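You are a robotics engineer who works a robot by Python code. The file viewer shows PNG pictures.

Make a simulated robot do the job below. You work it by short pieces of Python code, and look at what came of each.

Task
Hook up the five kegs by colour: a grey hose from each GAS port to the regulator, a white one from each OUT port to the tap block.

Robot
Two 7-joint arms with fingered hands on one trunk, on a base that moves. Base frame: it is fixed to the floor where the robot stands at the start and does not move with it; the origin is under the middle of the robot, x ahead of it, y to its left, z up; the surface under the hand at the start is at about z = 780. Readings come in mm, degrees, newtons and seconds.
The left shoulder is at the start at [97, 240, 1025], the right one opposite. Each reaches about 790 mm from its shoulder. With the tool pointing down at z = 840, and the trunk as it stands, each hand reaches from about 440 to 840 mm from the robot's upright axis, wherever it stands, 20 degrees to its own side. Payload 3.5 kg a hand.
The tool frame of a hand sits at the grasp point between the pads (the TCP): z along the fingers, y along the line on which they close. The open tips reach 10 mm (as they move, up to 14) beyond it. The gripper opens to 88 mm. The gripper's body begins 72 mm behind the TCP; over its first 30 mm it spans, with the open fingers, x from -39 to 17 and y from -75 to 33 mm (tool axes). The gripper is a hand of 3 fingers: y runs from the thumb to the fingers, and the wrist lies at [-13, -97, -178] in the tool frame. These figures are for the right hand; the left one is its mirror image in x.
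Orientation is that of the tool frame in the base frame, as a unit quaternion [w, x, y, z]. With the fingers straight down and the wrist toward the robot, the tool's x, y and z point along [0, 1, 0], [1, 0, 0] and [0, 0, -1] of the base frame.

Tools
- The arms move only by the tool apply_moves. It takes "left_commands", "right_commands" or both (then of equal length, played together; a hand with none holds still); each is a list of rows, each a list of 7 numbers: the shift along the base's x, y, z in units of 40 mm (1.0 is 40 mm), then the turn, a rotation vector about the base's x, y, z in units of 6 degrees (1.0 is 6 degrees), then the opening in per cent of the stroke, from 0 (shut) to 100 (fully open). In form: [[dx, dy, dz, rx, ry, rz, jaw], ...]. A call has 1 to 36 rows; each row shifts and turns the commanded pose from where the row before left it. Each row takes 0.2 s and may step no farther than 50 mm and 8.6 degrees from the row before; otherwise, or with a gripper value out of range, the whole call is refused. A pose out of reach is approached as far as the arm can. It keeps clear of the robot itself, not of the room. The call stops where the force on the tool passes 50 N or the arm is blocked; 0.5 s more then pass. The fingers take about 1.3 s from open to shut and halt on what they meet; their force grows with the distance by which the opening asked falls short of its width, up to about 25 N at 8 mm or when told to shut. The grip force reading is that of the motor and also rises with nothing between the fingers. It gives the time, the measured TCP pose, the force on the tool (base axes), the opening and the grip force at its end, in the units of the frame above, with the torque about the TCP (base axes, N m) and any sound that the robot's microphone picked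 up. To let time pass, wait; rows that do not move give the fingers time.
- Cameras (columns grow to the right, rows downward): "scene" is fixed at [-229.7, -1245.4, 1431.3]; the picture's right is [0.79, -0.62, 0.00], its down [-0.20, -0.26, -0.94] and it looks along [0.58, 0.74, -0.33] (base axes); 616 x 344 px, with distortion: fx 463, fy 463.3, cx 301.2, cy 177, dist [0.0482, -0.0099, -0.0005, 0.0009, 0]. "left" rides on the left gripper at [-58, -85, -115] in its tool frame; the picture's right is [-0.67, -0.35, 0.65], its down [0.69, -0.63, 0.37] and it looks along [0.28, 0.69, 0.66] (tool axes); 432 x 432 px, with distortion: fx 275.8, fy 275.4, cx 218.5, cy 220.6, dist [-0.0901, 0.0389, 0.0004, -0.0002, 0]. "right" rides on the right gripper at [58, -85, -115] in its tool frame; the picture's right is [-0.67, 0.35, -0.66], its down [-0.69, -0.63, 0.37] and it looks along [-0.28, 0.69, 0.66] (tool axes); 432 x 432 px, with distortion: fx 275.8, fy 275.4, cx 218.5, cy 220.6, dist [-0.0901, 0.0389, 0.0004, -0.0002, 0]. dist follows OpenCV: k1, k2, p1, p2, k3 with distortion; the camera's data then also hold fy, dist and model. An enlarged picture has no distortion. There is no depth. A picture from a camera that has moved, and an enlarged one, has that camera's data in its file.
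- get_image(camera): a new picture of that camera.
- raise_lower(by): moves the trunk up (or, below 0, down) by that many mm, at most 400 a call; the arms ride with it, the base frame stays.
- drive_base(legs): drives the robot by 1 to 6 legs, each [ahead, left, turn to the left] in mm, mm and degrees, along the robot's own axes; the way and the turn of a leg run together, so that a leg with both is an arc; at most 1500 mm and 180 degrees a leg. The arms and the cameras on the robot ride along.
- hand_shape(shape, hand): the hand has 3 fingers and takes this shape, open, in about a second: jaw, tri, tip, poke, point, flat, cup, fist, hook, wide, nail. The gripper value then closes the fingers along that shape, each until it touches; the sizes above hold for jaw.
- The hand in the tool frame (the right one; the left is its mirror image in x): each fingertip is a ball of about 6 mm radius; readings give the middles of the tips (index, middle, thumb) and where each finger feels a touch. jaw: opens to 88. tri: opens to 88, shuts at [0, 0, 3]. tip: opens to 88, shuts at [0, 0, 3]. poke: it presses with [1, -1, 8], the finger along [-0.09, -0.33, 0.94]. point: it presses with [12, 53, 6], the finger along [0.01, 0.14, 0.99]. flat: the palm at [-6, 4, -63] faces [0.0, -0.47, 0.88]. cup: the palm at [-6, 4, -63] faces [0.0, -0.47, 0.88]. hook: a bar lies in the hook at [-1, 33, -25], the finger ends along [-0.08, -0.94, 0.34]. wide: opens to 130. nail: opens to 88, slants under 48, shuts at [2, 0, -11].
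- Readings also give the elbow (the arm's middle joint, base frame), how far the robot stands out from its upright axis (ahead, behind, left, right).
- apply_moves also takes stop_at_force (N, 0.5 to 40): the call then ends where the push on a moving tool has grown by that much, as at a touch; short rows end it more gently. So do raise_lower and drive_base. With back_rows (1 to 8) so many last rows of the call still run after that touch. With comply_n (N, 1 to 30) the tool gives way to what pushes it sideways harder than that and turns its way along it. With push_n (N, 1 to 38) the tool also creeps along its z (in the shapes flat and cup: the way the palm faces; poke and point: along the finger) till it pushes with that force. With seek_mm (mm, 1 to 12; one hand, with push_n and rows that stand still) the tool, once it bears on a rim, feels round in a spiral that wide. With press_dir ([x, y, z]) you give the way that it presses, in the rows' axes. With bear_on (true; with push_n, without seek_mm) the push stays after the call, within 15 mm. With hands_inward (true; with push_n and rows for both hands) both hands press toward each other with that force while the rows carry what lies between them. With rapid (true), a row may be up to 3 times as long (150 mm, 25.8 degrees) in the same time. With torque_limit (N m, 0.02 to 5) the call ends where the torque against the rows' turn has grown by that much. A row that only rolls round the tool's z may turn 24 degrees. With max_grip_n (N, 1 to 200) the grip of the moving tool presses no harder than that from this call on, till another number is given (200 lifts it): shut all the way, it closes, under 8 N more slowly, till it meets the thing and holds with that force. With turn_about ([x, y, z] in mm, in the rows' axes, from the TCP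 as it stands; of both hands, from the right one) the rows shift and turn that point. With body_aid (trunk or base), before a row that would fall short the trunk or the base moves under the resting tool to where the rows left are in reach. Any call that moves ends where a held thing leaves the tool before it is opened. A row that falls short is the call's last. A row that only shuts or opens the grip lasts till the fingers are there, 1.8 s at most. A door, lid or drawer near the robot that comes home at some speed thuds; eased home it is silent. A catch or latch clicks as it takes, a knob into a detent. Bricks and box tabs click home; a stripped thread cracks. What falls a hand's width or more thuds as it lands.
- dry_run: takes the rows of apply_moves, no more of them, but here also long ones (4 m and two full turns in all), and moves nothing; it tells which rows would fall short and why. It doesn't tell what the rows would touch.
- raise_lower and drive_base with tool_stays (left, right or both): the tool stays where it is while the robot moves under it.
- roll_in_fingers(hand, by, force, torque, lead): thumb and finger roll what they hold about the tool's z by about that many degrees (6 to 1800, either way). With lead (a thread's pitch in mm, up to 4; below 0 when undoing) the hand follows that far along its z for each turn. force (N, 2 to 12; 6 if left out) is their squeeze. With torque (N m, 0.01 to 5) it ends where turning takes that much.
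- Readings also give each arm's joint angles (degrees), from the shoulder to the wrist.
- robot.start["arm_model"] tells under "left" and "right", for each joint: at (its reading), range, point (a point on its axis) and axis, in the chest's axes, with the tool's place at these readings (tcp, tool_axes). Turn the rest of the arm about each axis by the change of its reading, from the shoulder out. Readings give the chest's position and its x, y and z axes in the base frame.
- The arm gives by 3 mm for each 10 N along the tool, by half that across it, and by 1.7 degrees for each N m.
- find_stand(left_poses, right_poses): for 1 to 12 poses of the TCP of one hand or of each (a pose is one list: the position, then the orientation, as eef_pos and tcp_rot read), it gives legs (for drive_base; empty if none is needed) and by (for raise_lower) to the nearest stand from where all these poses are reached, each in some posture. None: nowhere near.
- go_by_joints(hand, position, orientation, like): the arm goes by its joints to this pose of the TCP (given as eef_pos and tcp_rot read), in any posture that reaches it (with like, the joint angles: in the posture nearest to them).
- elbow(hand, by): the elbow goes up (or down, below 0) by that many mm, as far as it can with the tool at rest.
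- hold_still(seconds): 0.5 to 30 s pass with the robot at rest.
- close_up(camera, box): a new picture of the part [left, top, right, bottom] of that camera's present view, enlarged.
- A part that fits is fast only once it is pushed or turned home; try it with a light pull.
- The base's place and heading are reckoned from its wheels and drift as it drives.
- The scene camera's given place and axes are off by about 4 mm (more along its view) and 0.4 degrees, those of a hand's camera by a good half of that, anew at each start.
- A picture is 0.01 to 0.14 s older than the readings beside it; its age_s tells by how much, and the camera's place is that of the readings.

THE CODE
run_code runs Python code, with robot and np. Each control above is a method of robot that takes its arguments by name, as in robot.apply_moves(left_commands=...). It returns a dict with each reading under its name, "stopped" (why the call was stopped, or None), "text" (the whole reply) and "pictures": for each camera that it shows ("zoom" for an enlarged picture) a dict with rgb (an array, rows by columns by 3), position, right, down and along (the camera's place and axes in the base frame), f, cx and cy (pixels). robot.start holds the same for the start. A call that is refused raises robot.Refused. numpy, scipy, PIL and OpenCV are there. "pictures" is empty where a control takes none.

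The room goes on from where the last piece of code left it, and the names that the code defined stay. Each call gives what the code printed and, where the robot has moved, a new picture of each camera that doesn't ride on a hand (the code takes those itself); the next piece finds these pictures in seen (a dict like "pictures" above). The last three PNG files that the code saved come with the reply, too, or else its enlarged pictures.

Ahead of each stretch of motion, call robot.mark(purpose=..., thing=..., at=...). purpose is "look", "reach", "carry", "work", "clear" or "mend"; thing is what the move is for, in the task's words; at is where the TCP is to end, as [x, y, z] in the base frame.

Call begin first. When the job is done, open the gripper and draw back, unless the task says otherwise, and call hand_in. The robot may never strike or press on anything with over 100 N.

Request:
begin()

```text
The code runs in /workdir/runs/start0.
t: 0.0
left_eef_pos: [375.4, 417.8, 1211.0]
left_tcp_rot: [0.0, 0.707, 0.707, -0.001]
left_force: [0.5, -0.5, 0.4]
left_ft_torque: [0.01, 0.0, 0.01]
left_grip_width: 87.7
left_grip_force: 0.2
left_shape: jaw
left_fingertips: [[-5.0, 49.0, 2.4], [9.1, 50.0, 2.8], [-0.4, -49.6, 0.6]]
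left_joint angles: [8.5, 110.9, 69.0, 92.3, 161.5, -144.0, 81.2]
left_elbow: [138.7, 511.3, 1152.6]
right_eef_pos: [405.3, -14.0, 1248.2]
right_tcp_rot: [-0.001, 0.707, 0.707, 0.0]
right_force: [-0.1, 0.3, -1.2]
right_ft_torque: [0.0, -0.03, 0.0]
right_grip_width: 87.6
right_grip_force: 0.1
right_shape: jaw
right_fingertips: [[5.2, 49.7, 1.5], [-8.6, 49.8, 3.5], [-0.1, -49.8, 1.7]]
right_joint angles: [166.3, 51.2, -85.2, 88.6, -108.3, 121.5, -148.6]
right_elbow: [249.7, -292.2, 1325.8]
trunk travel left (down, up): [-123.0, 332.0]
robot x, y, heading: [-1.1, -0.8, -0.0]
stands out: [469.0, 238.0, 577.0, 348.0]
chest position: [58.4, 0.3, 1036.3]
chest axes: [[0.9577, -0.0004, -0.2878], [0.0, 1.0, -0.0014], [0.2878, 0.0013, 0.9577]]
at 0 s; pictures: scene
```

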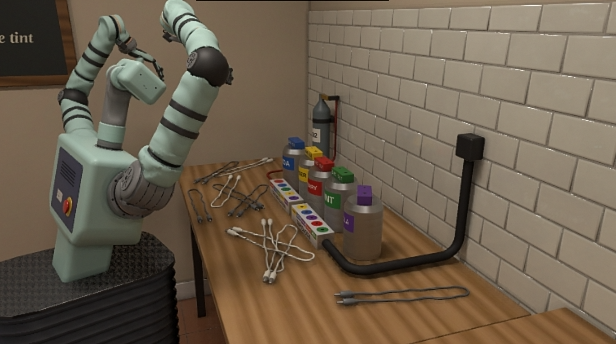

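```python
from PIL import Image
import cv2
print(robot.start.keys())
def save(p,name,scale=1):
    im=Image.fromarray(np.asarray(p['rgb']).astype(np.uint8))
    if scale!=1: im=im.resize((int(im.width*scale),int(im.height*scale)),Image.LANCZOS)
    im.save(name)
r=robot.close_up(camera='scene',box=[170,120,410,300]); print(r['text']); 
p=r['pictures']['zoom']; print({k:v for k,v in p.items() if k!='rgb'},p['rgb'].shape)
save(p,'z1.png')
L0=robot.get_image(camera='left')['pictures']['left']; R0=robot.get_image(camera='right')['pictures']['right']
save(L0,'l.png',2); save(R0,'r.png',2)
for p in (L0,R0): print({k:v for k,v in p.items() if k!='rgb'})
print(robot.start['arm_model'])
```

```text
dict_keys(['stopped', 'text', 't', 'left_eef_pos', 'left_tcp_rot', 'left_force', 'left_ft_torque', 'left_grip_width', 'left_grip_force', 'left_shape', 'left_fingertips', 'left_joint angles', 'left_elbow', 'right_eef_pos', 'right_tcp_rot', 'right_force', 'right_ft_torque', 'right_grip_width', 'right_grip_force', 'right_shape', 'right_fingertips', 'right_joint angles', 'right_elbow', 'trunk travel left (down, up)', 'robot x, y, heading', 'stands out', 'chest position', 'chest axes', 'pictures', 'arm_model'])
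1.93 times; it has an f, cx and cy of its own
{'position': array([ -229.7, -1245.4,  1431.3]), 'right': array([ 0.7876, -0.6162,  0.    ]), 'down': array([-0.2024, -0.2587, -0.9445]), 'along': array([ 0.582 ,  0.7439, -0.3285]), 'f': 894.2, 'cx': 329.6, 'cy': 109.8, 'age_s': 0.115} (346, 616, 3)
{'position': array([ 290. ,  359.9, 1326.9]), 'right': array([-0.3503, -0.6696, -0.6548]), 'down': array([-0.6295,  0.6861, -0.3648]), 'along': array([ 0.6936,  0.2844, -0.6618]), 'f': 275.8, 'cx': 218.5, 'cy': 220.6, 'fy': 275.4, 'dist': array([-0.0901,  0.0389,  0.0004, -0.0002,  0.    ]), 'model': 'radial', 'age_s': 0.103}
{'position': array([ 320.2,   43.6, 1361.7]), 'right': array([ 0.3492, -0.6699,  0.6553]), 'down': array([-0.6292, -0.6859, -0.3657]), 'along': array([ 0.6944, -0.2845, -0.661 ]), 'f': 275.8, 'cx': 218.5, 'cy': 220.6, 'fy': 275.4, 'dist': array([-0.0901,  0.0389,  0.0004, -0.0002,  0.    ]), 'model': 'radial', 'age_s': 0.123}
{'left': {'at': [8.48, 110.92, 69.03, 92.33, 161.49, -144.04, 81.21], 'range': [[-66.0, 170.0], [-23.0, 147.0], [-147.0, 147.0], [2.0, 144.0], [-164.0, 164.0], [-164.0, 164.0], [-172.0, 172.0]], 'point': [[36.5, 171.6, 0.7], [39.4, 238.9, 1.0], [38.4, 323.3, 33.3], [42.3, 510.1, 135.1], [61.8, 501.4, 228.6], [103.5, 426.7, 403.1], [147.9, 426.7, 370.7]], 'axis': [[0.0013, -0.9549, -0.2968], [0.9887, -0.0434, 0.1438], [0.011, -0.9338, -0.3575], [0.9768, 0.0866, -0.196], [-0.2143, 0.3847, -0.8978], [-0.9086, -0.1313, -0.3965], [-0.8077, -0.0012, 0.5896]], 'slides': [False, False, False, False, False, False, False], 'tcp': [247.8, 414.3, 261.0], 'tool_axes': [[0.0001, 1.0, 0.0021], [0.957, -0.0007, 0.2902], [0.2902, 0.002, -0.957]]}, 'right': {'at': [166.34, 51.22, -85.2, 88.59, -108.31, 121.48, -148.59], 'range': [[-66.0, 170.0], [-23.0,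 147.0], [-147.0, 147.0], [2.0, 144.0], [-164.0, 164.0], [-164.0, 164.0], [-172.0, 172.0]], 'point': [[36.6, -174.4, 0.3], [41.3, -230.3, 37.7], [58.7, -257.2, 122.2], [100.8, -292.4, 327.8], [111.3, -215.0, 383.5], [121.7, -30.9, 445.1], [166.1, -30.8, 412.6]], 'axis': [[-0.0005, -0.9557, 0.2942], [0.9724, -0.0691, -0.2228], [0.193, -0.2978, 0.9349], [-0.98, -0.0109, 0.1989], [0.0538, 0.947, 0.3169], [0.1359, 0.7407, -0.658], [0.8069, 0.0025, -0.5907]], 'slides': [False, False, False, False, False, False, False], 'tcp': [265.8, -17.7, 302.9], 'tool_axes': [[-0.0014, 1.0, 0.0022], [0.9574, 0.0007, 0.2889], [0.2889, 0.0025, -0.9574]]}}
at 0 s; pictures: z1.png, l.png, r.png
```

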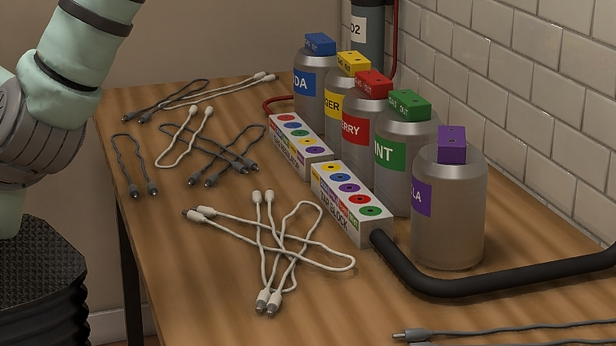

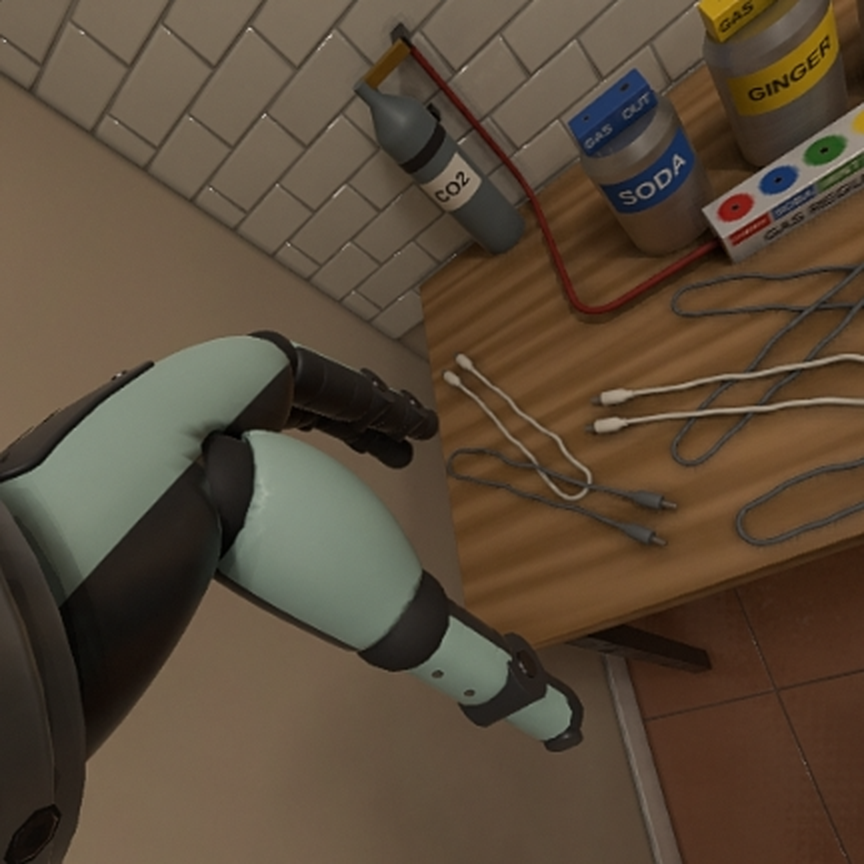

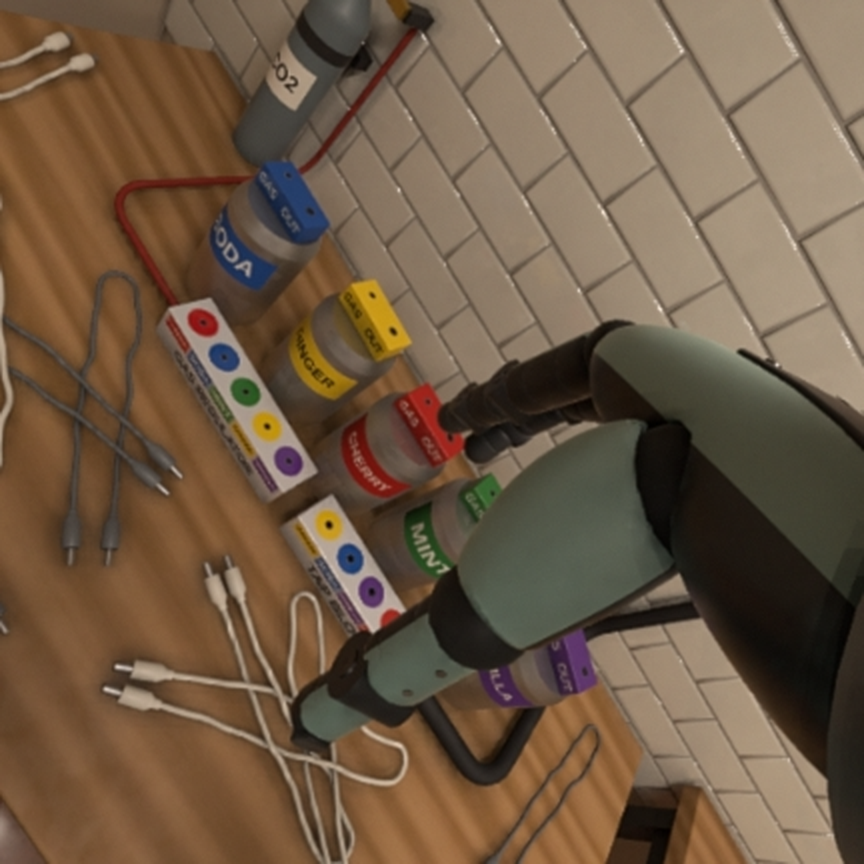

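```python
Z={}
def zoom(cam,box,name=None):
    r=robot.close_up(camera=cam,box=box); p=r['pictures']['zoom']
    if name: save(p,name+'.png'); Z[name]=p
    print(name,r['text'],p['rgb'].shape,p['f'],p['cx'],p['cy'])
    return p
zoom('right',[0,100,160,260],'ra');zoom('right',[100,60,260,220],'rb');zoom('right',[30,250,210,430],'rc')
```

```text
ra 2.53 times; it has an f, cx and cy of its own (432, 432, 3) 696.6 580.5 324.5
rb 2.59 times; it has an f, cx and cy of its own (432, 432, 3) 714.2 320.1 433.5
rc 2.26 times; it has an f, cx and cy of its own (432, 432, 3) 622.4 449.6 -66.6
at 0 s; pictures: ra.png, rb.png, rc.png
```

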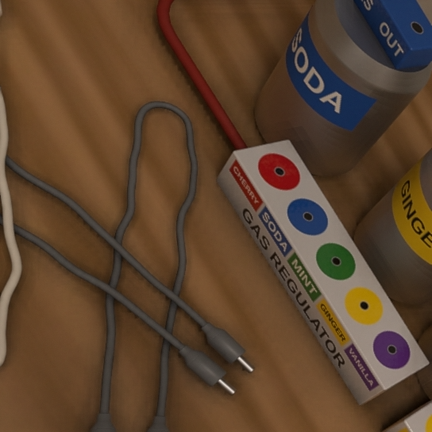

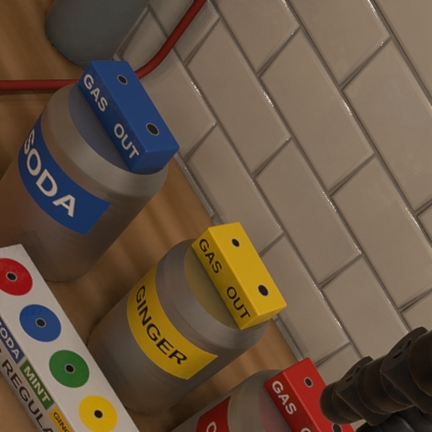

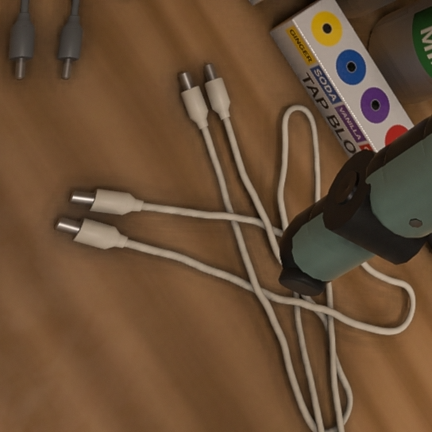

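```python
zoom('left',[210,150,360,300],'la');zoom('left',[282,0,432,150],'lb');zoom('left',[282,130,432,280],'lc')
```

```text
la 2.80 times; it has an f, cx and cy of its own (432, 432, 3) 771.6 24.2 203.3
lb 2.67 times; it has an f, cx and cy of its own (432, 432, 3) 737.1 -170.7 623.0
lc 2.70 times; it has an f, cx and cy of its own (432, 432, 3) 743.4 -172.1 260.6
at 0 s; pictures: la.png, lb.png, lc.png
```

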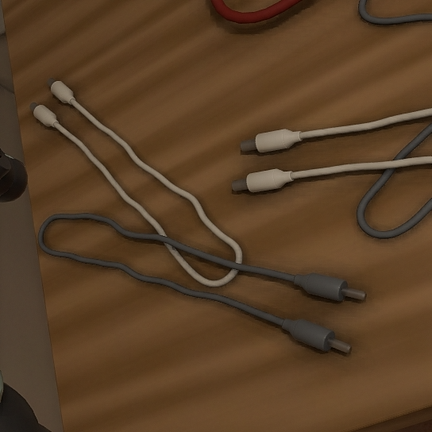

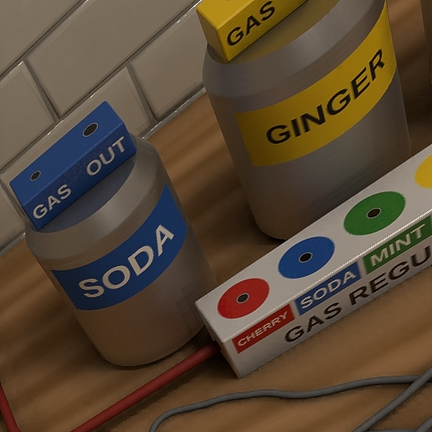

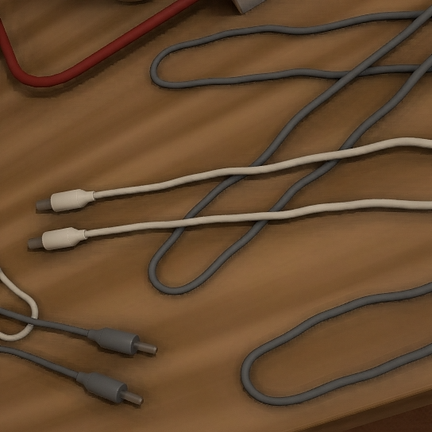

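```python
zoom('scene',[180,150,300,230],'sa');zoom('scene',[215,205,335,290],'sb');zoom('scene',[265,130,395,250],'sc')
```

```text
sa 4.34 times; it has an f, cx and cy of its own (346, 616, 3) 2009.4 572.9 116.8
sb 4.09 times; it has an f, cx and cy of its own (346, 616, 3) 1893.9 414.9 -114.2
sc 2.89 times; it has an f, cx and cy of its own (346, 616, 3) 1339.6 224.9 135.6
at 0 s; pictures: sa.png, sb.png, sc.png
```

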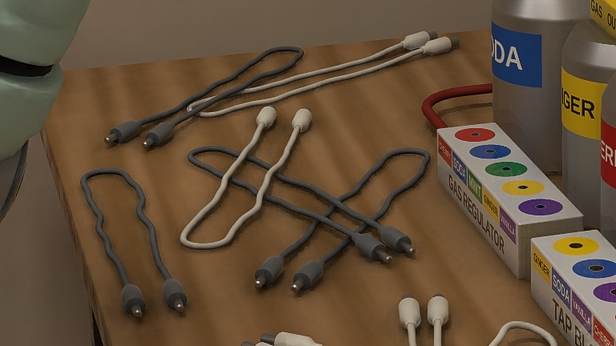

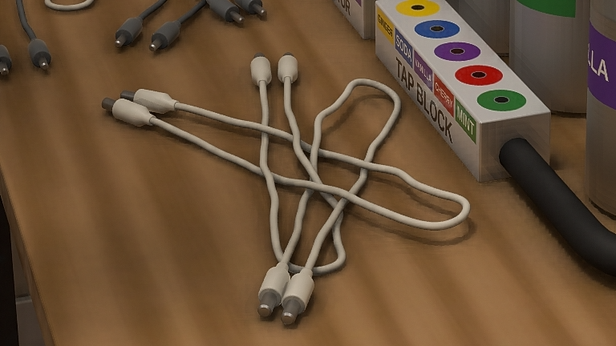

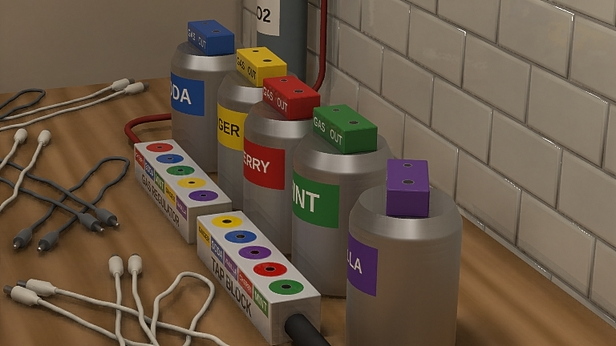

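```python
from scipy.spatial.transform import Rotation as Rot
np.set_printoptions(precision=1,suppress=True,linewidth=160)
def Kd(p):
    K=np.array([[p['f'],0,p['cx']],[0,p.get('fy',p['f']),p['cy']],[0,0,1.]])
    d=np.array(p['dist'],float) if 'dist' in p else np.zeros(5)
    return K,d
def Rc(p): return np.array([p['right'],p['down'],p['along']],float)
def proj(p,X):
    X=np.asarray(X,float); c=(X-np.asarray(p['position']))@Rc(p).T
    K,d=Kd(p); x=c[...,0]/c[...,2]; y=c[...,1]/c[...,2]; r2=x*x+y*y
    k=1+d[0]*r2+d[1]*r2*r2+d[4]*r2**3
    xd=x*k+2*d[2]*x*y+d[3]*(r2+2*x*x); yd=y*k+d[2]*(r2+2*y*y)+2*d[3]*x*y
    uv=np.stack([K[0,0]*xd+K[0,2],K[1,1]*yd+K[1,2]],-1)
    uv[c[...,2]<=0]=-1e4
    return uv
def ray(p,uv):
    K,d=Kd(p); n=cv2.undistortPoints(np.array([[uv]],float),K,d)[0,0]
    v=Rc(p).T@np.array([n[0],n[1],1.]); return np.array(p['position'],float),v/np.linalg.norm(v)
def onz(p,uv,z):
    o,v=ray(p,uv); return o+v*(z-o[2])/v[2]
def tri(*obs):
    A=np.zeros((3,3));b=np.zeros(3);rs=[]
    for p,uv in obs:
        o,v=ray(p,uv);M=np.eye(3)-np.outer(v,v);A+=M;b+=M@o;rs.append((o,M))
    X=np.linalg.solve(A,b); return X,[round(float(np.linalg.norm(M@(X-o))),1) for o,M in rs]
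def ortho(p,z,xr,yr,s=1.0,grid=50):
    # picture: up = +x, left=+y
    xs=np.arange(xr[1],xr[0],-1/s); ys=np.arange(yr[1],yr[0],-1/s)
    X,Y=np.meshgrid(xs,ys,indexing='ij'); P=np.stack([X,Y,np.full_like(X,z)],-1)
    uv=proj(p,P).astype(np.float32)
    im=cv2.remap(np.ascontiguousarray(p['rgb']).astype(np.uint8),uv[...,0],uv[...,1],cv2.INTER_CUBIC)
    if grid: im=drawgrid(im,xr,yr,s,grid)
    return im
def drawgrid(im,xr,yr,s,grid):
    im=im.copy(); ov=im.copy()
    for x in range(int(np.ceil(xr[0]/grid))*grid,int(xr[1])+1,grid):
        v=int(round((xr[1]-x)*s)); cv2.line(ov,(0,v),(im.shape[1],v),(0,255,255),1); cv2.putText(im,str(x),(2,v-2),0,0.4,(255,255,0),1);cv2.putText(ov,str(x),(2,v-2),0,0.4,(255,255,0),1)
    for y in range(int(np.ceil(yr[0]/grid))*grid,int(yr[1])+1,grid):
        u=int(round((yr[1]-y)*s)); cv2.line(ov,(u,0),(u,im.shape[0]),(0,255,255),1); cv2.putText(im,str(y),(u+2,12),0,0.4,(255,255,0),1);cv2.putText(ov,str(y),(u+2,12),0,0.4,(255,255,0),1)
    return cv2.addWeighted(im,0.75,ov,0.25,0)
S0=robot.start['pictures']['scene']
for n,p in (('os',S0),('ol',L0),('or',R0)):
    Image.fromarray(ortho(p,785,(250,950),(-750,850),0.9)).save(n+'.png')
print('reg red',tri((Z['ra'],(279,171)),(Z['lb'],(242,298)),(Z['sa'],(474,134))))
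print('reg blue',tri((Z['ra'],(307,216)),(Z['lb'],(306,258)),(Z['sa'],(490,151))))
print('reg green',tri((Z['ra'],(335,261)),(Z['lb'],(374,213)),(Z['sa'],(506,169))))
print('reg yel',tri((Z['ra'],(364,306)),(Z['sa'],(523,187))))
print('reg pur',tri((Z['ra'],(392,350)),(Z['sa'],(540,206))))
print('soda gas',tri((Z['rb'],(122,79)),(Z['lb'],(36,176))))
print('soda out',tri((Z['rb'],(152,129)),(Z['lb'],(90,129))))
```

```text
reg red (array([737.6, 136.4, 829.7]), [3.9, 3.5, 1.6])
reg blue (array([722.9,  92.7, 829.1]), [4.1, 4.2, 2.1])
reg green (array([708.3,  48.9, 828.9]), [3.9, 3.8, 1.9])
reg yel (array([697.2,   7.2, 827.5]), [0.4, 0.4])
reg pur (array([681.8, -36.9, 828.3]), [0.2, 0.2])
soda gas (array([838.9, 181.5, 980.4]), [3.5, 3.5])
soda out (array([825. , 138.5, 980.1]), [2.8, 2.8])
at 0 s; pictures: os.png, ol.png, or.png
```

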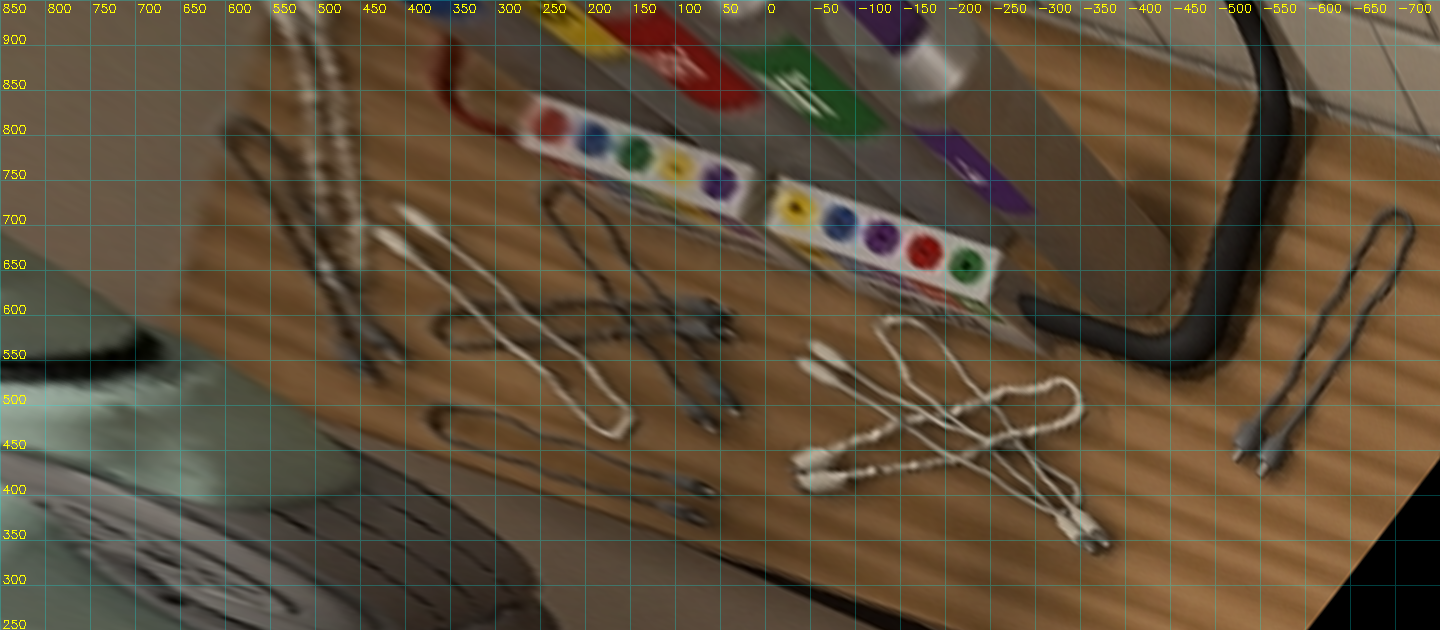

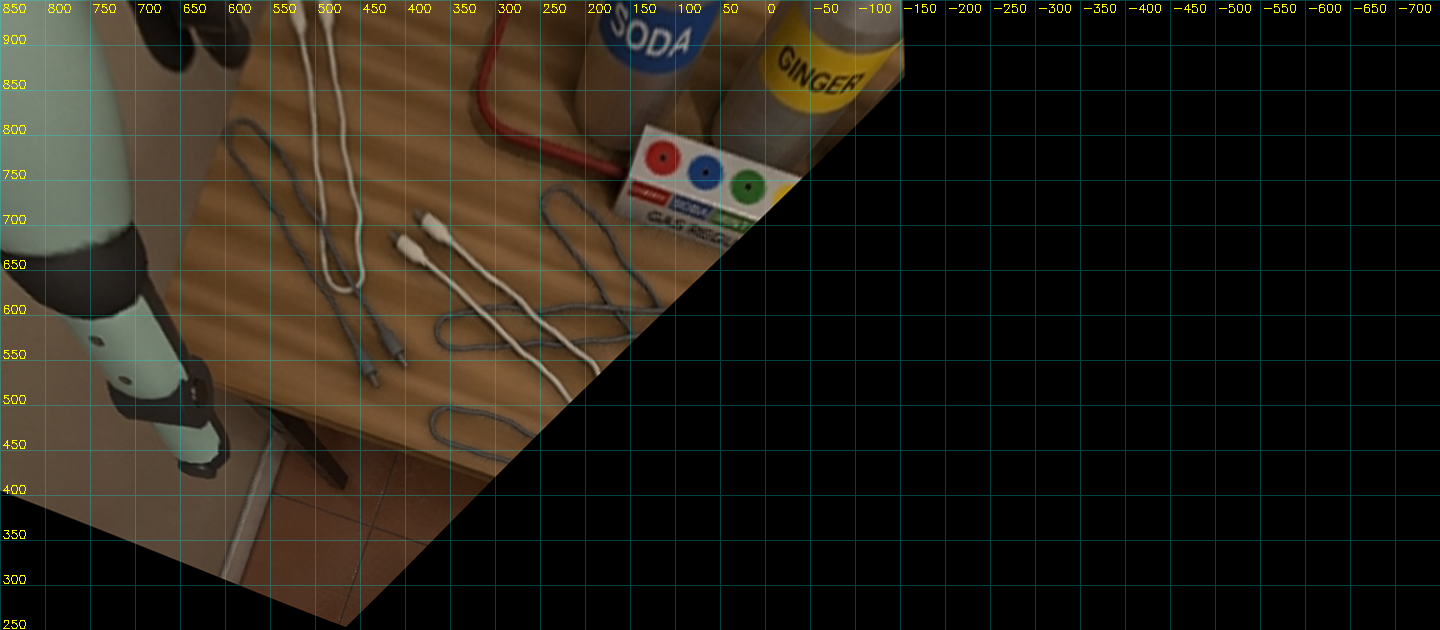

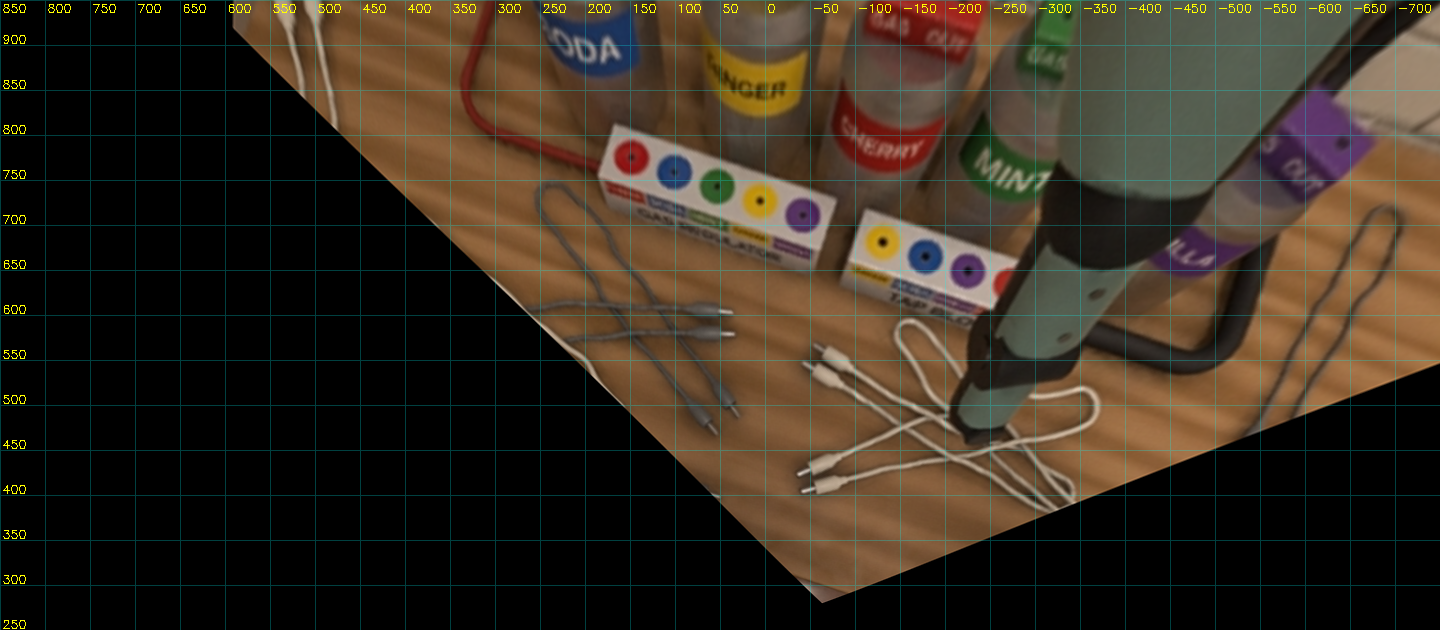

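```python
import time
def zoomat(cam,X,half,ref=None,name=None):
    ref=ref or robot.get_image(camera=cam)['pictures'][cam]
    u,v=proj(ref,np.array([X],float))[0]
    h,w=ref['rgb'].shape[:2]; hw=half*w/h
    u=min(max(u,hw),w-hw); v=min(max(v,half),h-half)
    p=robot.close_up(camera=cam,box=[int(round(u-hw)),int(round(v-half)),int(round(u+hw)),int(round(v+half))])['pictures']['zoom']
    if name: Z[name]=p
    return p
def montage(ps,name,scale=1,cols=None):
    ims=[np.asarray(p['rgb'] if isinstance(p,dict) else p).astype(np.uint8) for p in ps]
    cols=cols or len(ims); H=max(i.shape[0] for i in ims); W=max(i.shape[1] for i in ims)
    rows=(len(ims)+cols-1)//cols; M=np.zeros((H*rows,W*cols,3),np.uint8)
    for k,i in enumerate(ims): M[(k//cols)*H:(k//cols)*H+i.shape[0],(k%cols)*W:(k%cols)*W+i.shape[1]]=i
    save({'rgb':M},name,scale)
a=zoomat('right',[595,65,789],30,R0,'pG2'); b=zoomat('right',[425,-65,789],30,R0,'pW4')
Image.fromarray(np.hstack([ortho(a,789,(555,635),(25,105),6,10),ortho(b,789,(385,465),(-105,-25),6,10)])).save('a.png')
montage([a,b],'b.png')
r=robot.close_up(camera='scene',box=[0,100,300,344]); save(r['pictures']['zoom'],'c.png')
```

```text
at 0 s; pictures: a.png, b.png, c.png
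```

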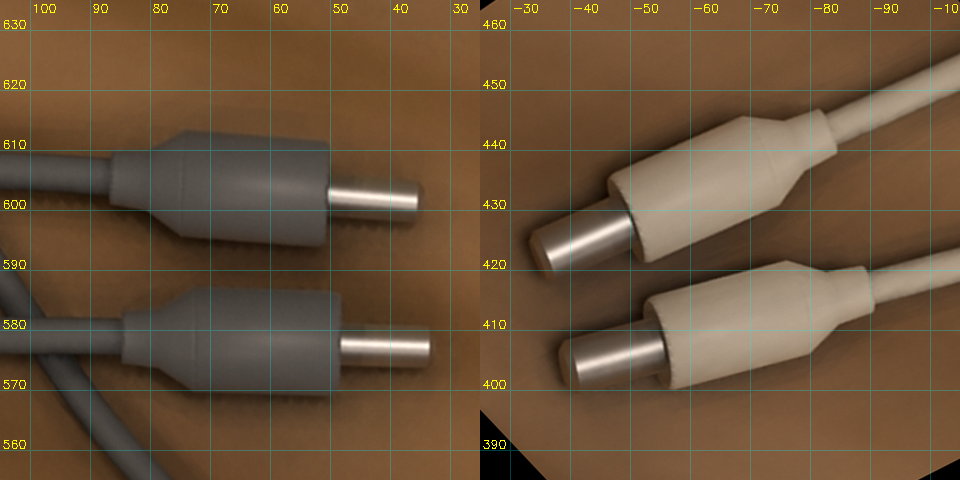

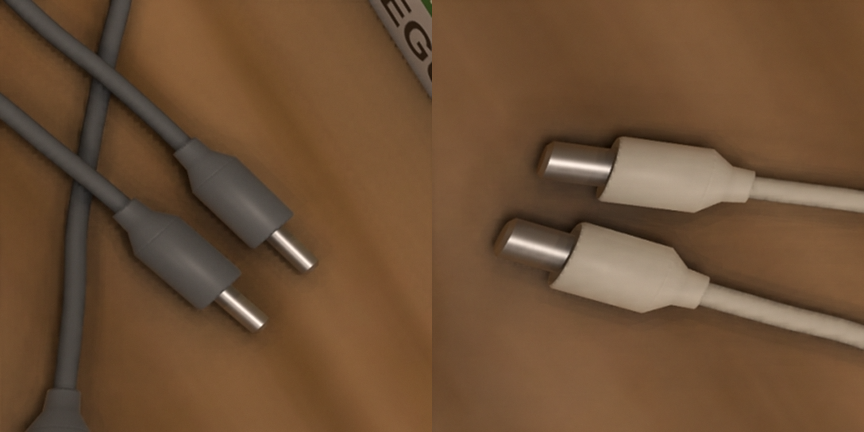

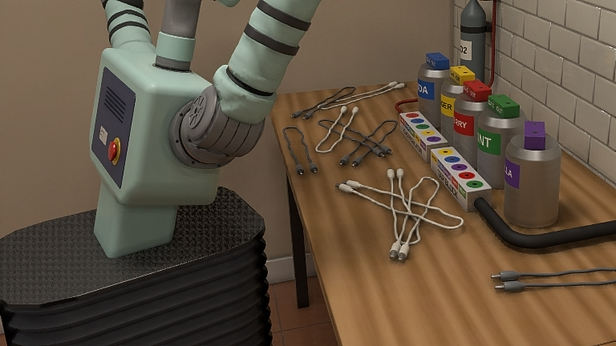

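```python
ps=[zoomat('scene',X,30,S0,n) for X,n in (([710,50,829],'s_reg'),([625,-203,829],'s_tap'),([790,32,980],'s_k1'),([685,-290,980],'s_k2'))]
montage(ps,'a.png',1,2)
ps=[zoomat('right',X,h,R0,n) for X,h,n in (([722,93,829],36,'r_reg1'),([690,-15,829],36,'r_reg2'),([640,-159,829],36,'r_tap'),([832,160,980],36,'r_k0'),([790,32,980],36,'r_k1'),([747,-96,980],36,'r_k2'),([705,-224,980],36,'r_k3'),([662,-352,980],36,'r_k4'))]
montage(ps,'b.png',1,4)
ps=[zoomat('left',X,h,L0,n) for X,h,n in (([722,93,829],36,'l_reg1'),([832,160,980],36,'l_k0'),([945,505,788],36,'l_W1'))]
montage(ps,'c.png',1,3)
```

```text
at 0 s; pictures: a.png, b.png, c.png
```

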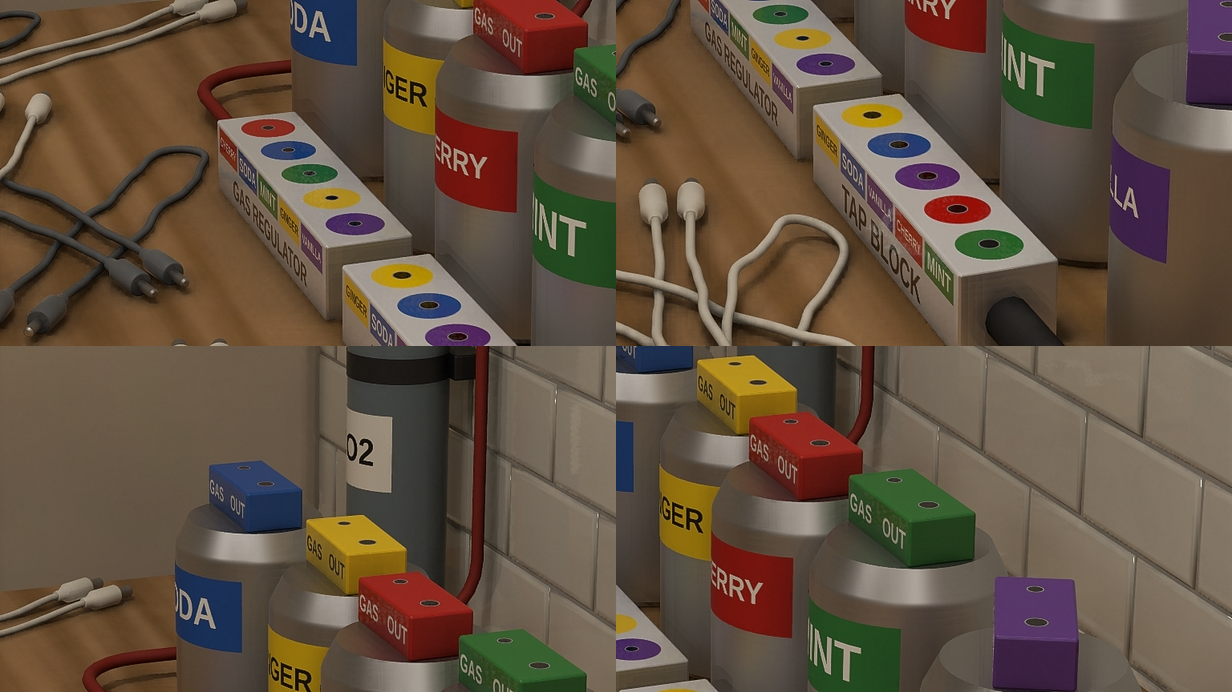

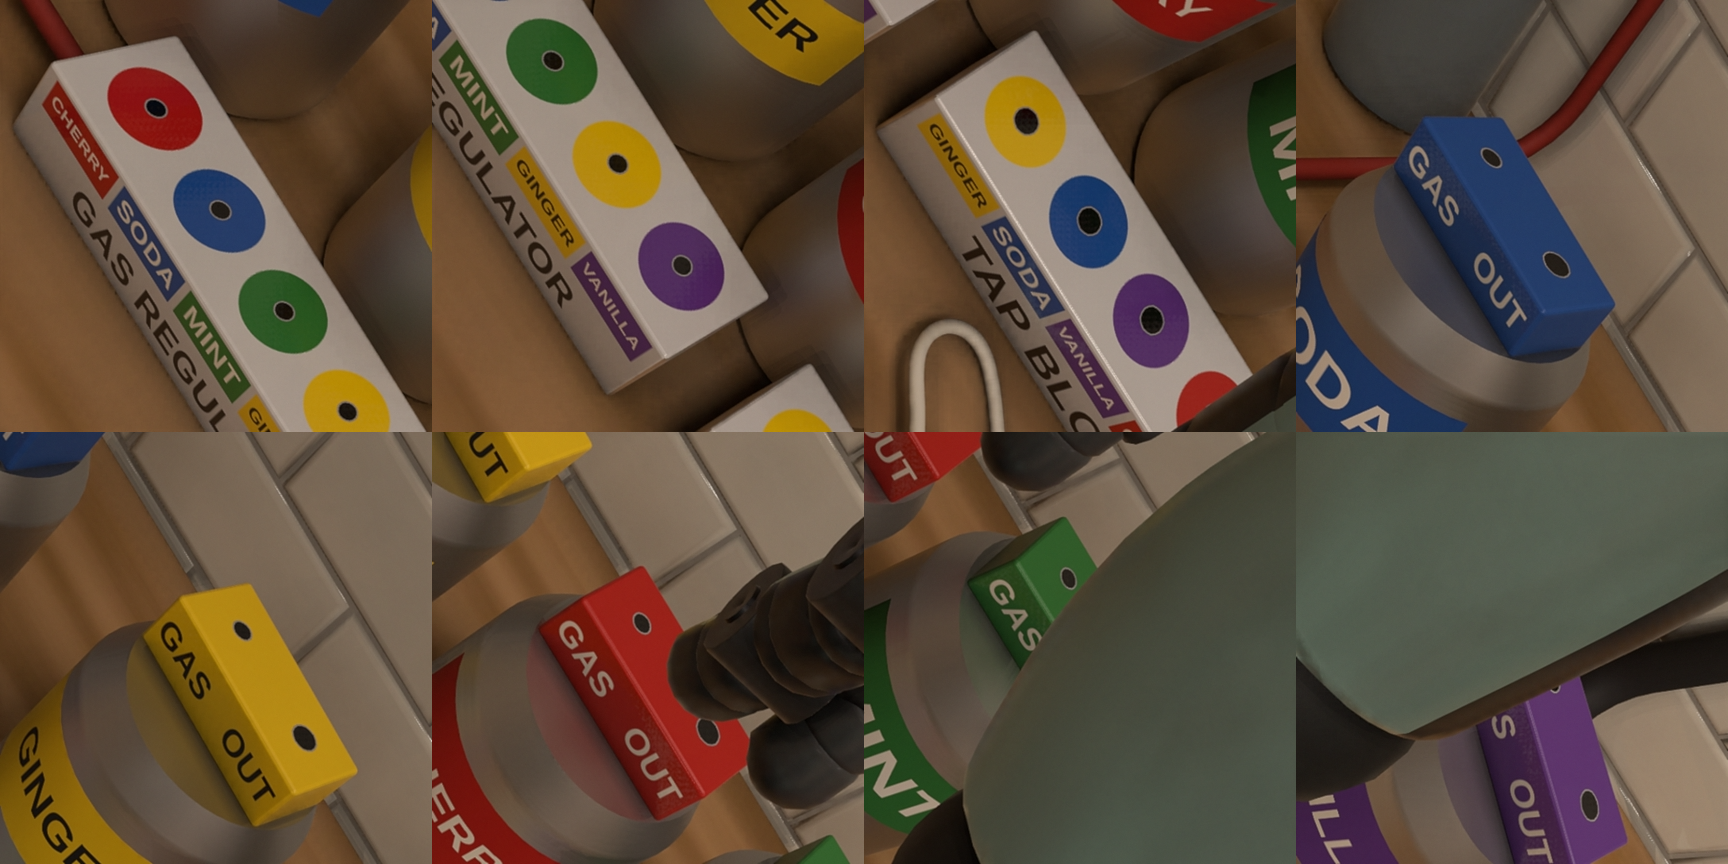

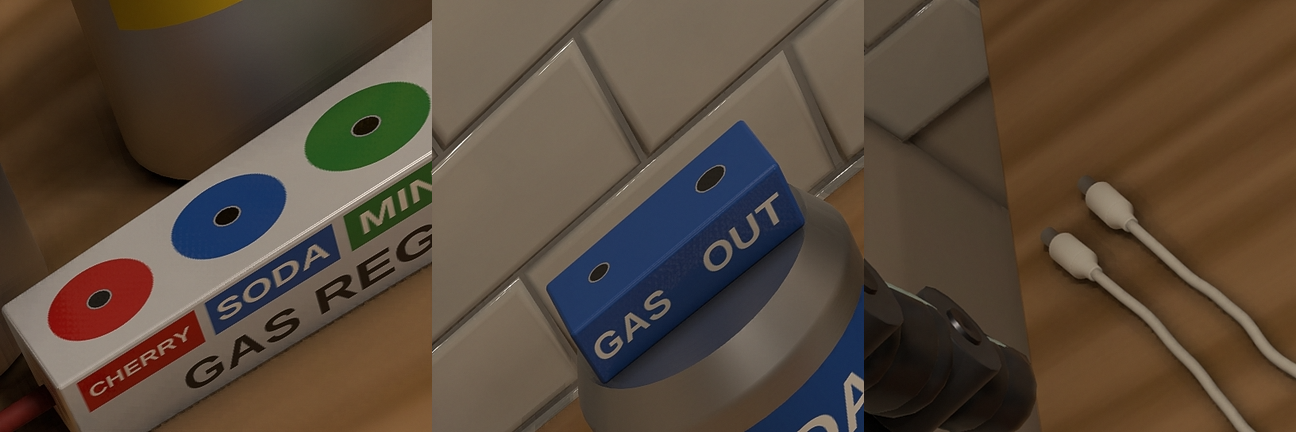

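```python
from scipy import ndimage as ndi
from scipy.optimize import least_squares
def hole(p,uv,rad=16):
    im=np.asarray(p['rgb']).astype(float); u,v=int(round(uv[0])),int(round(uv[1]))
    g=im.max(-1)
    u0,v0=max(u-rad,0),max(v-rad,0)
    w=g[v0:v+rad+1,u0:u+rad+1]
    yy,xx=np.mgrid[:w.shape[0],:w.shape[1]]
    c=np.median(g[v-1:v+2,u-1:u+2]); bg=np.median(w[np.hypot(xx-(u-u0),yy-(v-v0))>rad*0.8])
    m=w<(c+bg)/2
    lab,n=ndi.label(m); l=lab[v-v0,u-u0]
    if l==0: return np.array(uv,float)
    m=ndi.binary_fill_holes(lab==l)
    return np.array([xx[m].mean()+u0,yy[m].mean()+v0])
obs0={
 'Rcherry':[('s_reg',(268,128)),('r_reg1',(156,108)),('l_reg1',(100,298))],
 'Rsoda':[('s_reg',(288,150)),('r_reg1',(220,209)),('l_reg1',(227,215))],
 'Rmint':[('s_reg',(309,173)),('r_reg1',(284,311)),('l_reg1',(366,125))],
 'Rginger':[('s_reg',(332,198)),('r_reg2',(186,163))],
 'Rvanilla':[('s_reg',(355,224)),('r_reg2',(250,265))],
 'Tginger':[('s_tap',(256,115)),('r_tap',(162,121))],
 'Tsoda':[('s_tap',(283,145)),('r_tap',(225,221))],
 'Tvanilla':[('s_tap',(312,176)),('r_tap',(287,319))],
 'Tcherry':[('s_tap',(341,209))],
 'Tmint':[('s_tap',(373,244))],
 'Gsoda':[('s_k1',(245,121)),('r_k0',(195,157)),('l_k0',(166,273))],
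 'Osoda':[('s_k1',(265,137)),('r_k0',(260,264)),('l_k0',(278,179))],
 'Gginger':[('s_k1',(345,177)),('r_k1',(242,198))],
 'Oginger':[('s_k1',(367,196)),('r_k1',(304,306))],
 'Gcherry':[('s_k2',(176,75)),('r_k2',(209,191))],
 'Ocherry':[('s_k2',(204,97))],
 'Gmint':[('s_k2',(280,134)),('r_k3',(204,146))],
 'Omint':[('s_k2',(312,159))],
 'Gvanilla':[('s_k2',(419,243))],
 'Ovanilla':[('s_k2',(420,276)),('r_k4',(293,373))]}
OBS=[]
for k,l in obs0.items():
    for n,uv in l:
        h=hole(Z[n],uv,18 if n[0]!='s' else 12)
        if np.linalg.norm(h-uv)>2: print('far',k,n,h,uv); h=np.array(uv,float)
        OBS.append((k,{'s':'scene','r':'right','l':'left'}[n[0]],{kk:vv for kk,vv in Z[n].items() if kk!='rgb'},h))
def corr(p,c):
    # c: 3 shift (camera axes, mm), 3 rot (camera axes, deg)
    R=Rc(p); q=dict(p); q['position']=np.asarray(p['position'])+R.T@c[:3]
    R2=(R.T@Rot.from_rotvec(np.radians(c[3:6])).as_matrix()).T
    q['right'],q['down'],q['along']=R2; return q
names=list(obs0); cams=['scene','left','right']
def ports_from(x):
    P={}
    zb,zk=x[0],x[1]
    for i,k in enumerate(names): P[k]=np.array([x[2+2*i],x[3+2*i],zb if k[0] in 'RT' else zk])
    return P
x0=[829,980]
for k in names:
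    o=[o for o in OBS if o[0]==k][0]; x0+=list(onz(o[2],o[3],829 if k[0] in 'RT' else 980)[:2])
x0=np.array(x0+[0]*18,float)
def res(x):
    P=ports_from(x); C={c:x[42+6*i:48+6*i] for i,c in enumerate(cams)}; r=[]
    for k,c,p,uv in OBS: r+=list((proj(corr(p,C[c]),P[k][None])[0]-uv)/0.6)
    r+=list(C['scene']/[2.5,2.5,5,.25,.25,.25])+list(C['left']/[1.5,1.5,2.5,.25,.25,.25])+list(C['right']/[1.5,1.5,2.5,.25,.25,.25])
    for a,b,c in (('Rcherry','Rsoda','Rmint'),('Rsoda','Rmint','Rginger'),('Rmint','Rginger','Rvanilla'),('Tginger','Tsoda','Tvanilla'),('Tsoda','Tvanilla','Tcherry'),('Tvanilla','Tcherry','Tmint')):
        r+=list((P[a]+P[c]-2*P[b])[:2]/0.05)
    return np.array(r)
s=least_squares(res,x0); P=ports_from(s.x); CC={c:s.x[42+6*i:48+6*i] for i,c in enumerate(cams)}
print(s.cost,np.abs(s.fun).max())
np.set_printoptions(precision=2); print(CC); np.set_printoptions(precision=1)
d=P['Rcherry']-P['Tmint']; ang=np.arctan2(-d[0],d[1]); print(np.degrees(ang))
tn=np.array([np.cos(ang),np.sin(ang),0]); tt=np.array([-np.sin(ang),np.cos(ang),0])
for k in names: print(k,P[k],'n %.1f t %.1f'%(P[k]@tn,P[k]@tt))
```

```text
far Gmint s_k2 [277.8 133.6] (280, 134)
4.706984803424983 1.3311828331636852
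{'scene': array([-0.43, -0.6 , -0.06,  0.01, -0.05, -0.07]), 'left': array([-0.83, -0.  , -0.6 ,  0.01, -0.11, -0.22]), 'right': array([-0.18,  0.8 ,  2.02, -0.24,  0.08, -0.09])}
-18.59758798199821
Rcherry [736.7 135.  830.8] n 655.2 t 362.9
Rsoda [722.   91.5 830.8] n 655.2 t 317.0
Rmint [707.4  47.9 830.8] n 655.2 t 271.0
Rginger [692.7   4.3 830.8] n 655.2 t 225.0
Rvanilla [678.1 -39.3 830.8] n 655.2 t 179.0
Tginger [ 650.6 -120.7  830.8] n 655.1 t 93.1
Tsoda [ 636.  -164.3  830.8] n 655.1 t 47.1
Tvanilla [ 621.3 -207.8  830.8] n 655.2 t 1.2
Tcherry [ 606.7 -251.4  830.8] n 655.2 t -44.8
Tmint [ 592.  -294.9  830.8] n 655.2 t -90.7
Gsoda [848.1 179.9 974.6] n 746.5 t 441.0
Osoda [833.4 136.3 974.6] n 746.4 t 395.0
Gginger [812.4  27.  974.6] n 761.4 t 284.7
Oginger [796.1 -16.  974.6] n 759.6 t 238.8
Gcherry [757.3 -93.2 974.6] n 747.5 t 153.2
Ocherry [ 742.6 -136.6  974.6] n 747.4 t 107.3
Gmint [ 730.2 -215.3  974.6] n 760.8 t 28.9
Omint [ 715.1 -258.3  974.6] n 760.1 t -16.7
Gvanilla [ 666.9 -386.5  974.6] n 755.4 t -153.6
Ovanilla [ 634.7 -419.3  974.6] n 735.2 t -195.0
at 0 s; pictures: none, as the robot has not moved
```

```python
AM=robot.start['arm_model']
ARM={}
for h in ('left','right'):
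    m=AM[h]; ax=np.array(m['axis'],float); ax/=np.linalg.norm(ax,axis=1)[:,None]
    U,_,Vt=np.linalg.svd(np.array(m['tool_axes']).T)
    ARM[h]=dict(at=np.array(m['at']),rng=np.array(m['range']),pt=np.array(m['point'],float),ax=ax,tcp=np.array(m['tcp'],float),R=U@Vt)
def rod(a,t):
    K=np.array([[0,-a[2],a[1]],[a[2],0,-a[0]],[-a[1],a[0],0]]); return np.eye(3)+np.sin(t)*K+(1-np.cos(t))*K@K
def chest_of(r): return np.array(r['chest position'],float),np.array(r['chest axes'],float).T
def fk(h,q,ch):
    A=ARM[h]; R=ch[1].copy(); t=ch[0].copy(); pts=np.zeros((7,3)); axs=np.zeros((7,3))
    for i in range(7):
        pts[i]=R@A['pt'][i]+t; axs[i]=R@A['ax'][i]
        Ri=rod(A['ax'][i],np.radians(q[i]-A['at'][i])); t=t+R@(A['pt'][i]-Ri@A['pt'][i]); R=R@Ri
    return R@A['tcp']+t,R@A['R'],pts,axs
def ik(h,p,R,q0,ch,it=60,mar=2,center=0.0):
    q=np.array(q0,float); rg=ARM[h]['rng']; lo,hi=rg[:,0]+mar,rg[:,1]-mar; q=np.clip(q,lo,hi)
    for _ in range(it):
        pp,RR,pts,axs=fk(h,q,ch)
        e=np.r_[(p-pp)/200,Rot.from_matrix(R@RR.T).as_rotvec()]
        if np.linalg.norm(e)<1e-3: break
        J=np.vstack([np.cross(axs,pp-pts).T/200,axs.T])
        n=np.linalg.norm(e); e2=e*min(1,0.5/n)
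        w=np.ones(7)
        for _2 in range(3):
            Jw=J*w; dq=np.degrees(w*(Jw.T@np.linalg.solve(Jw@Jw.T+0.002*np.eye(6),e2)))
            bad=((q+dq<lo)|(q+dq>hi))&(w>0)
            if not bad.any(): break
            q[bad]=np.clip(q+dq,lo,hi)[bad]; w[bad]=0; dq[:]=0
        q=np.clip(q+dq,lo,hi)
    pp,RR,pts,axs=fk(h,q,ch)
    return q,np.linalg.norm(p-pp),np.degrees(np.linalg.norm(Rot.from_matrix(R@RR.T).as_rotvec())),pts
def q2R(q): return Rot.from_quat([q[1],q[2],q[3],q[0]]).as_matrix()
def R2q(R): x,y,z,w=Rot.from_matrix(R).as_quat(); return [float(w),float(x),float(y),float(z)]
st=robot.start; CH=chest_of(st)
for h in ('left','right'):
    p,R,pts,axs=fk(h,st[h+'_joint angles'],CH); print(p,st[h+'_eef_pos']); print(pts); print('in tool',(pts-p)@R); print((axs@R).round(2).tolist())
    p,R,pts,axs=fk(h,np.zeros(7),(np.zeros(3),np.eye(3))); print('zero',p,R.round(2).tolist(),pts,axs.round(2).tolist())
```

```text
[ 370.9  414.9 1214.3] [375.4, 417.8, 1211.0]
[[  93.6  171.9 1026.2]
 [  96.4  239.2 1025.6]
 [ 104.8  323.6 1056.7]
 [ 137.8  510.6 1152.7]
 [ 183.4  502.1 1236.6]
 [ 273.6  427.8 1391.9]
 [ 306.8  427.6 1348.1]]
in tool [[-243.  -277.6  187.6]
 [-175.7 -274.8  188.2]
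 [ -91.3 -266.4  157.1]
 [  95.6 -233.3   61. ]
 [  87.1 -187.5  -22.8]
 [  12.7  -96.9 -177.8]
 [  12.6  -63.8 -133.9]]
[[-0.96, -0.08, 0.28], [-0.04, 0.99, 0.15], [-0.93, -0.09, 0.34], [0.09, 0.88, 0.47], [0.38, -0.47, 0.8], [-0.13, -0.98, 0.12], [-0.0, -0.6, -0.8]]
zero [   9.4  227.4 -786.6] [[-0.0, 0.8, -0.6], [1.0, 0.0, 0.0], [0.0, -0.6, -0.8]] [[  36.5  171.6    0.7]
 [  36.5  239.     0.8]
 [  36.7  239.1  -89.6]
 [  66.3  239.3 -300.3]
 [  37.8  239.5 -391.9]
 [  38.4  239.8 -586.2]
 [  38.6  239.8 -641.2]] [[0.0, -0.95, -0.3], [1.0, 0.0, 0.0], [-0.0, -0.0, 1.0], [0.0, -1.0, -0.0], [-0.0, -0.0, 1.0], [-0.0, -0.87, 0.5], [-0.0, -0.0, 1.0]]
[ 400.2  -17.1 1249.5] [405.3, -14.0, 1248.2]
[[  93.5 -174.1 1026.3]
 [ 108.8 -230.  1060.8]
 [ 149.8 -256.7 1136.8]
 [ 249.5 -291.6 1321.6]
 [ 275.6 -214.1 1371.7]
 [ 303.3  -29.9 1427.3]
 [ 336.4  -29.9 1383.4]]
in tool [[-156.9 -306.8  223.2]
 [-212.8 -291.5  188.6]
 [-239.5 -250.5  112.6]
 [-274.4 -150.9  -72.2]
 [-196.9 -124.7 -122.3]
 [ -12.7  -96.9 -177.8]
 [ -12.7  -63.8 -133.9]]
[[-0.96, 0.08, -0.28], [-0.07, 0.87, 0.49], [-0.3, 0.45, -0.84], [-0.01, -0.88, -0.47], [0.95, 0.14, -0.29], [0.74, -0.06, 0.67], [0.0, 0.6, 0.8]]
zero [   9.4 -227.9 -787.2] [[-0.0, 0.8, -0.6], [1.0, 0.0, 0.0], [0.0, -0.6, -0.8]] [[  36.6 -174.4    0.3]
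 [  36.5 -241.8    0.3]
 [  36.8 -241.7  -90.1]
 [  66.4 -241.4 -300.8]
 [  37.9 -241.2 -392.4]
 [  38.4 -240.9 -586.8]
 [  38.6 -240.8 -641.9]] [[-0.0, -0.96, 0.29], [-1.0, -0.0, -0.0], [0.0, 0.0, -1.0], [0.0, -1.0, -0.0], [0.0, 0.0, -1.0], [0.0, -0.87, -0.5], [0.0, 0.0, -1.0]]
at 0 s; pictures: none, as the robot has not moved
```

```python
def cz(cam,X,half,ref=None):
    p=zoomat(cam,X,half,ref); q=corr(p,CC[cam]); return q
def ov(p,c,z=788.5,half=50,s=4):
    c=np.round(np.array(c[:2])/10)*10
    return ortho(p,z,(c[0]-half,c[0]+half),(c[1]-half,c[1]+half),s,20)
pairs={'G1':('left',(555,432)),'G2':('right',(592,62)),'G3':('right',(497,55)),'G4':('scene',(396,85)),'G5':('scene',(457,-548)),'W1':('left',(945,505)),'W2':('left',(686,382)),'W3':('right',(545,-72)),'W4':('right',(423,-65)),'W5':('scene',(366,-348))}
ims=[]
for k,(cam,c) in pairs.items():
    p=cz(cam,[c[0],c[1],788],30 if cam=='scene' else 38,{'left':L0,'right':R0,'scene':S0}[cam]); Z['p'+k]=p
    im=ov(p,c); cv2.putText(im,k,(340,390),0,0.8,(255,255,255),2); ims.append(im)
montage(ims[:6],'a.png',1,3); montage(ims[6:],'b.png',1,2)
Image.fromarray(ortho(corr(robot.close_up(camera='scene',box=[220,205,330,290])['pictures']['zoom'],CC['scene']),786,(320,620),(-400,-20),2.4)).save('c.png')
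```

```text
at 0 s; pictures: a.png, b.png, c.png
```

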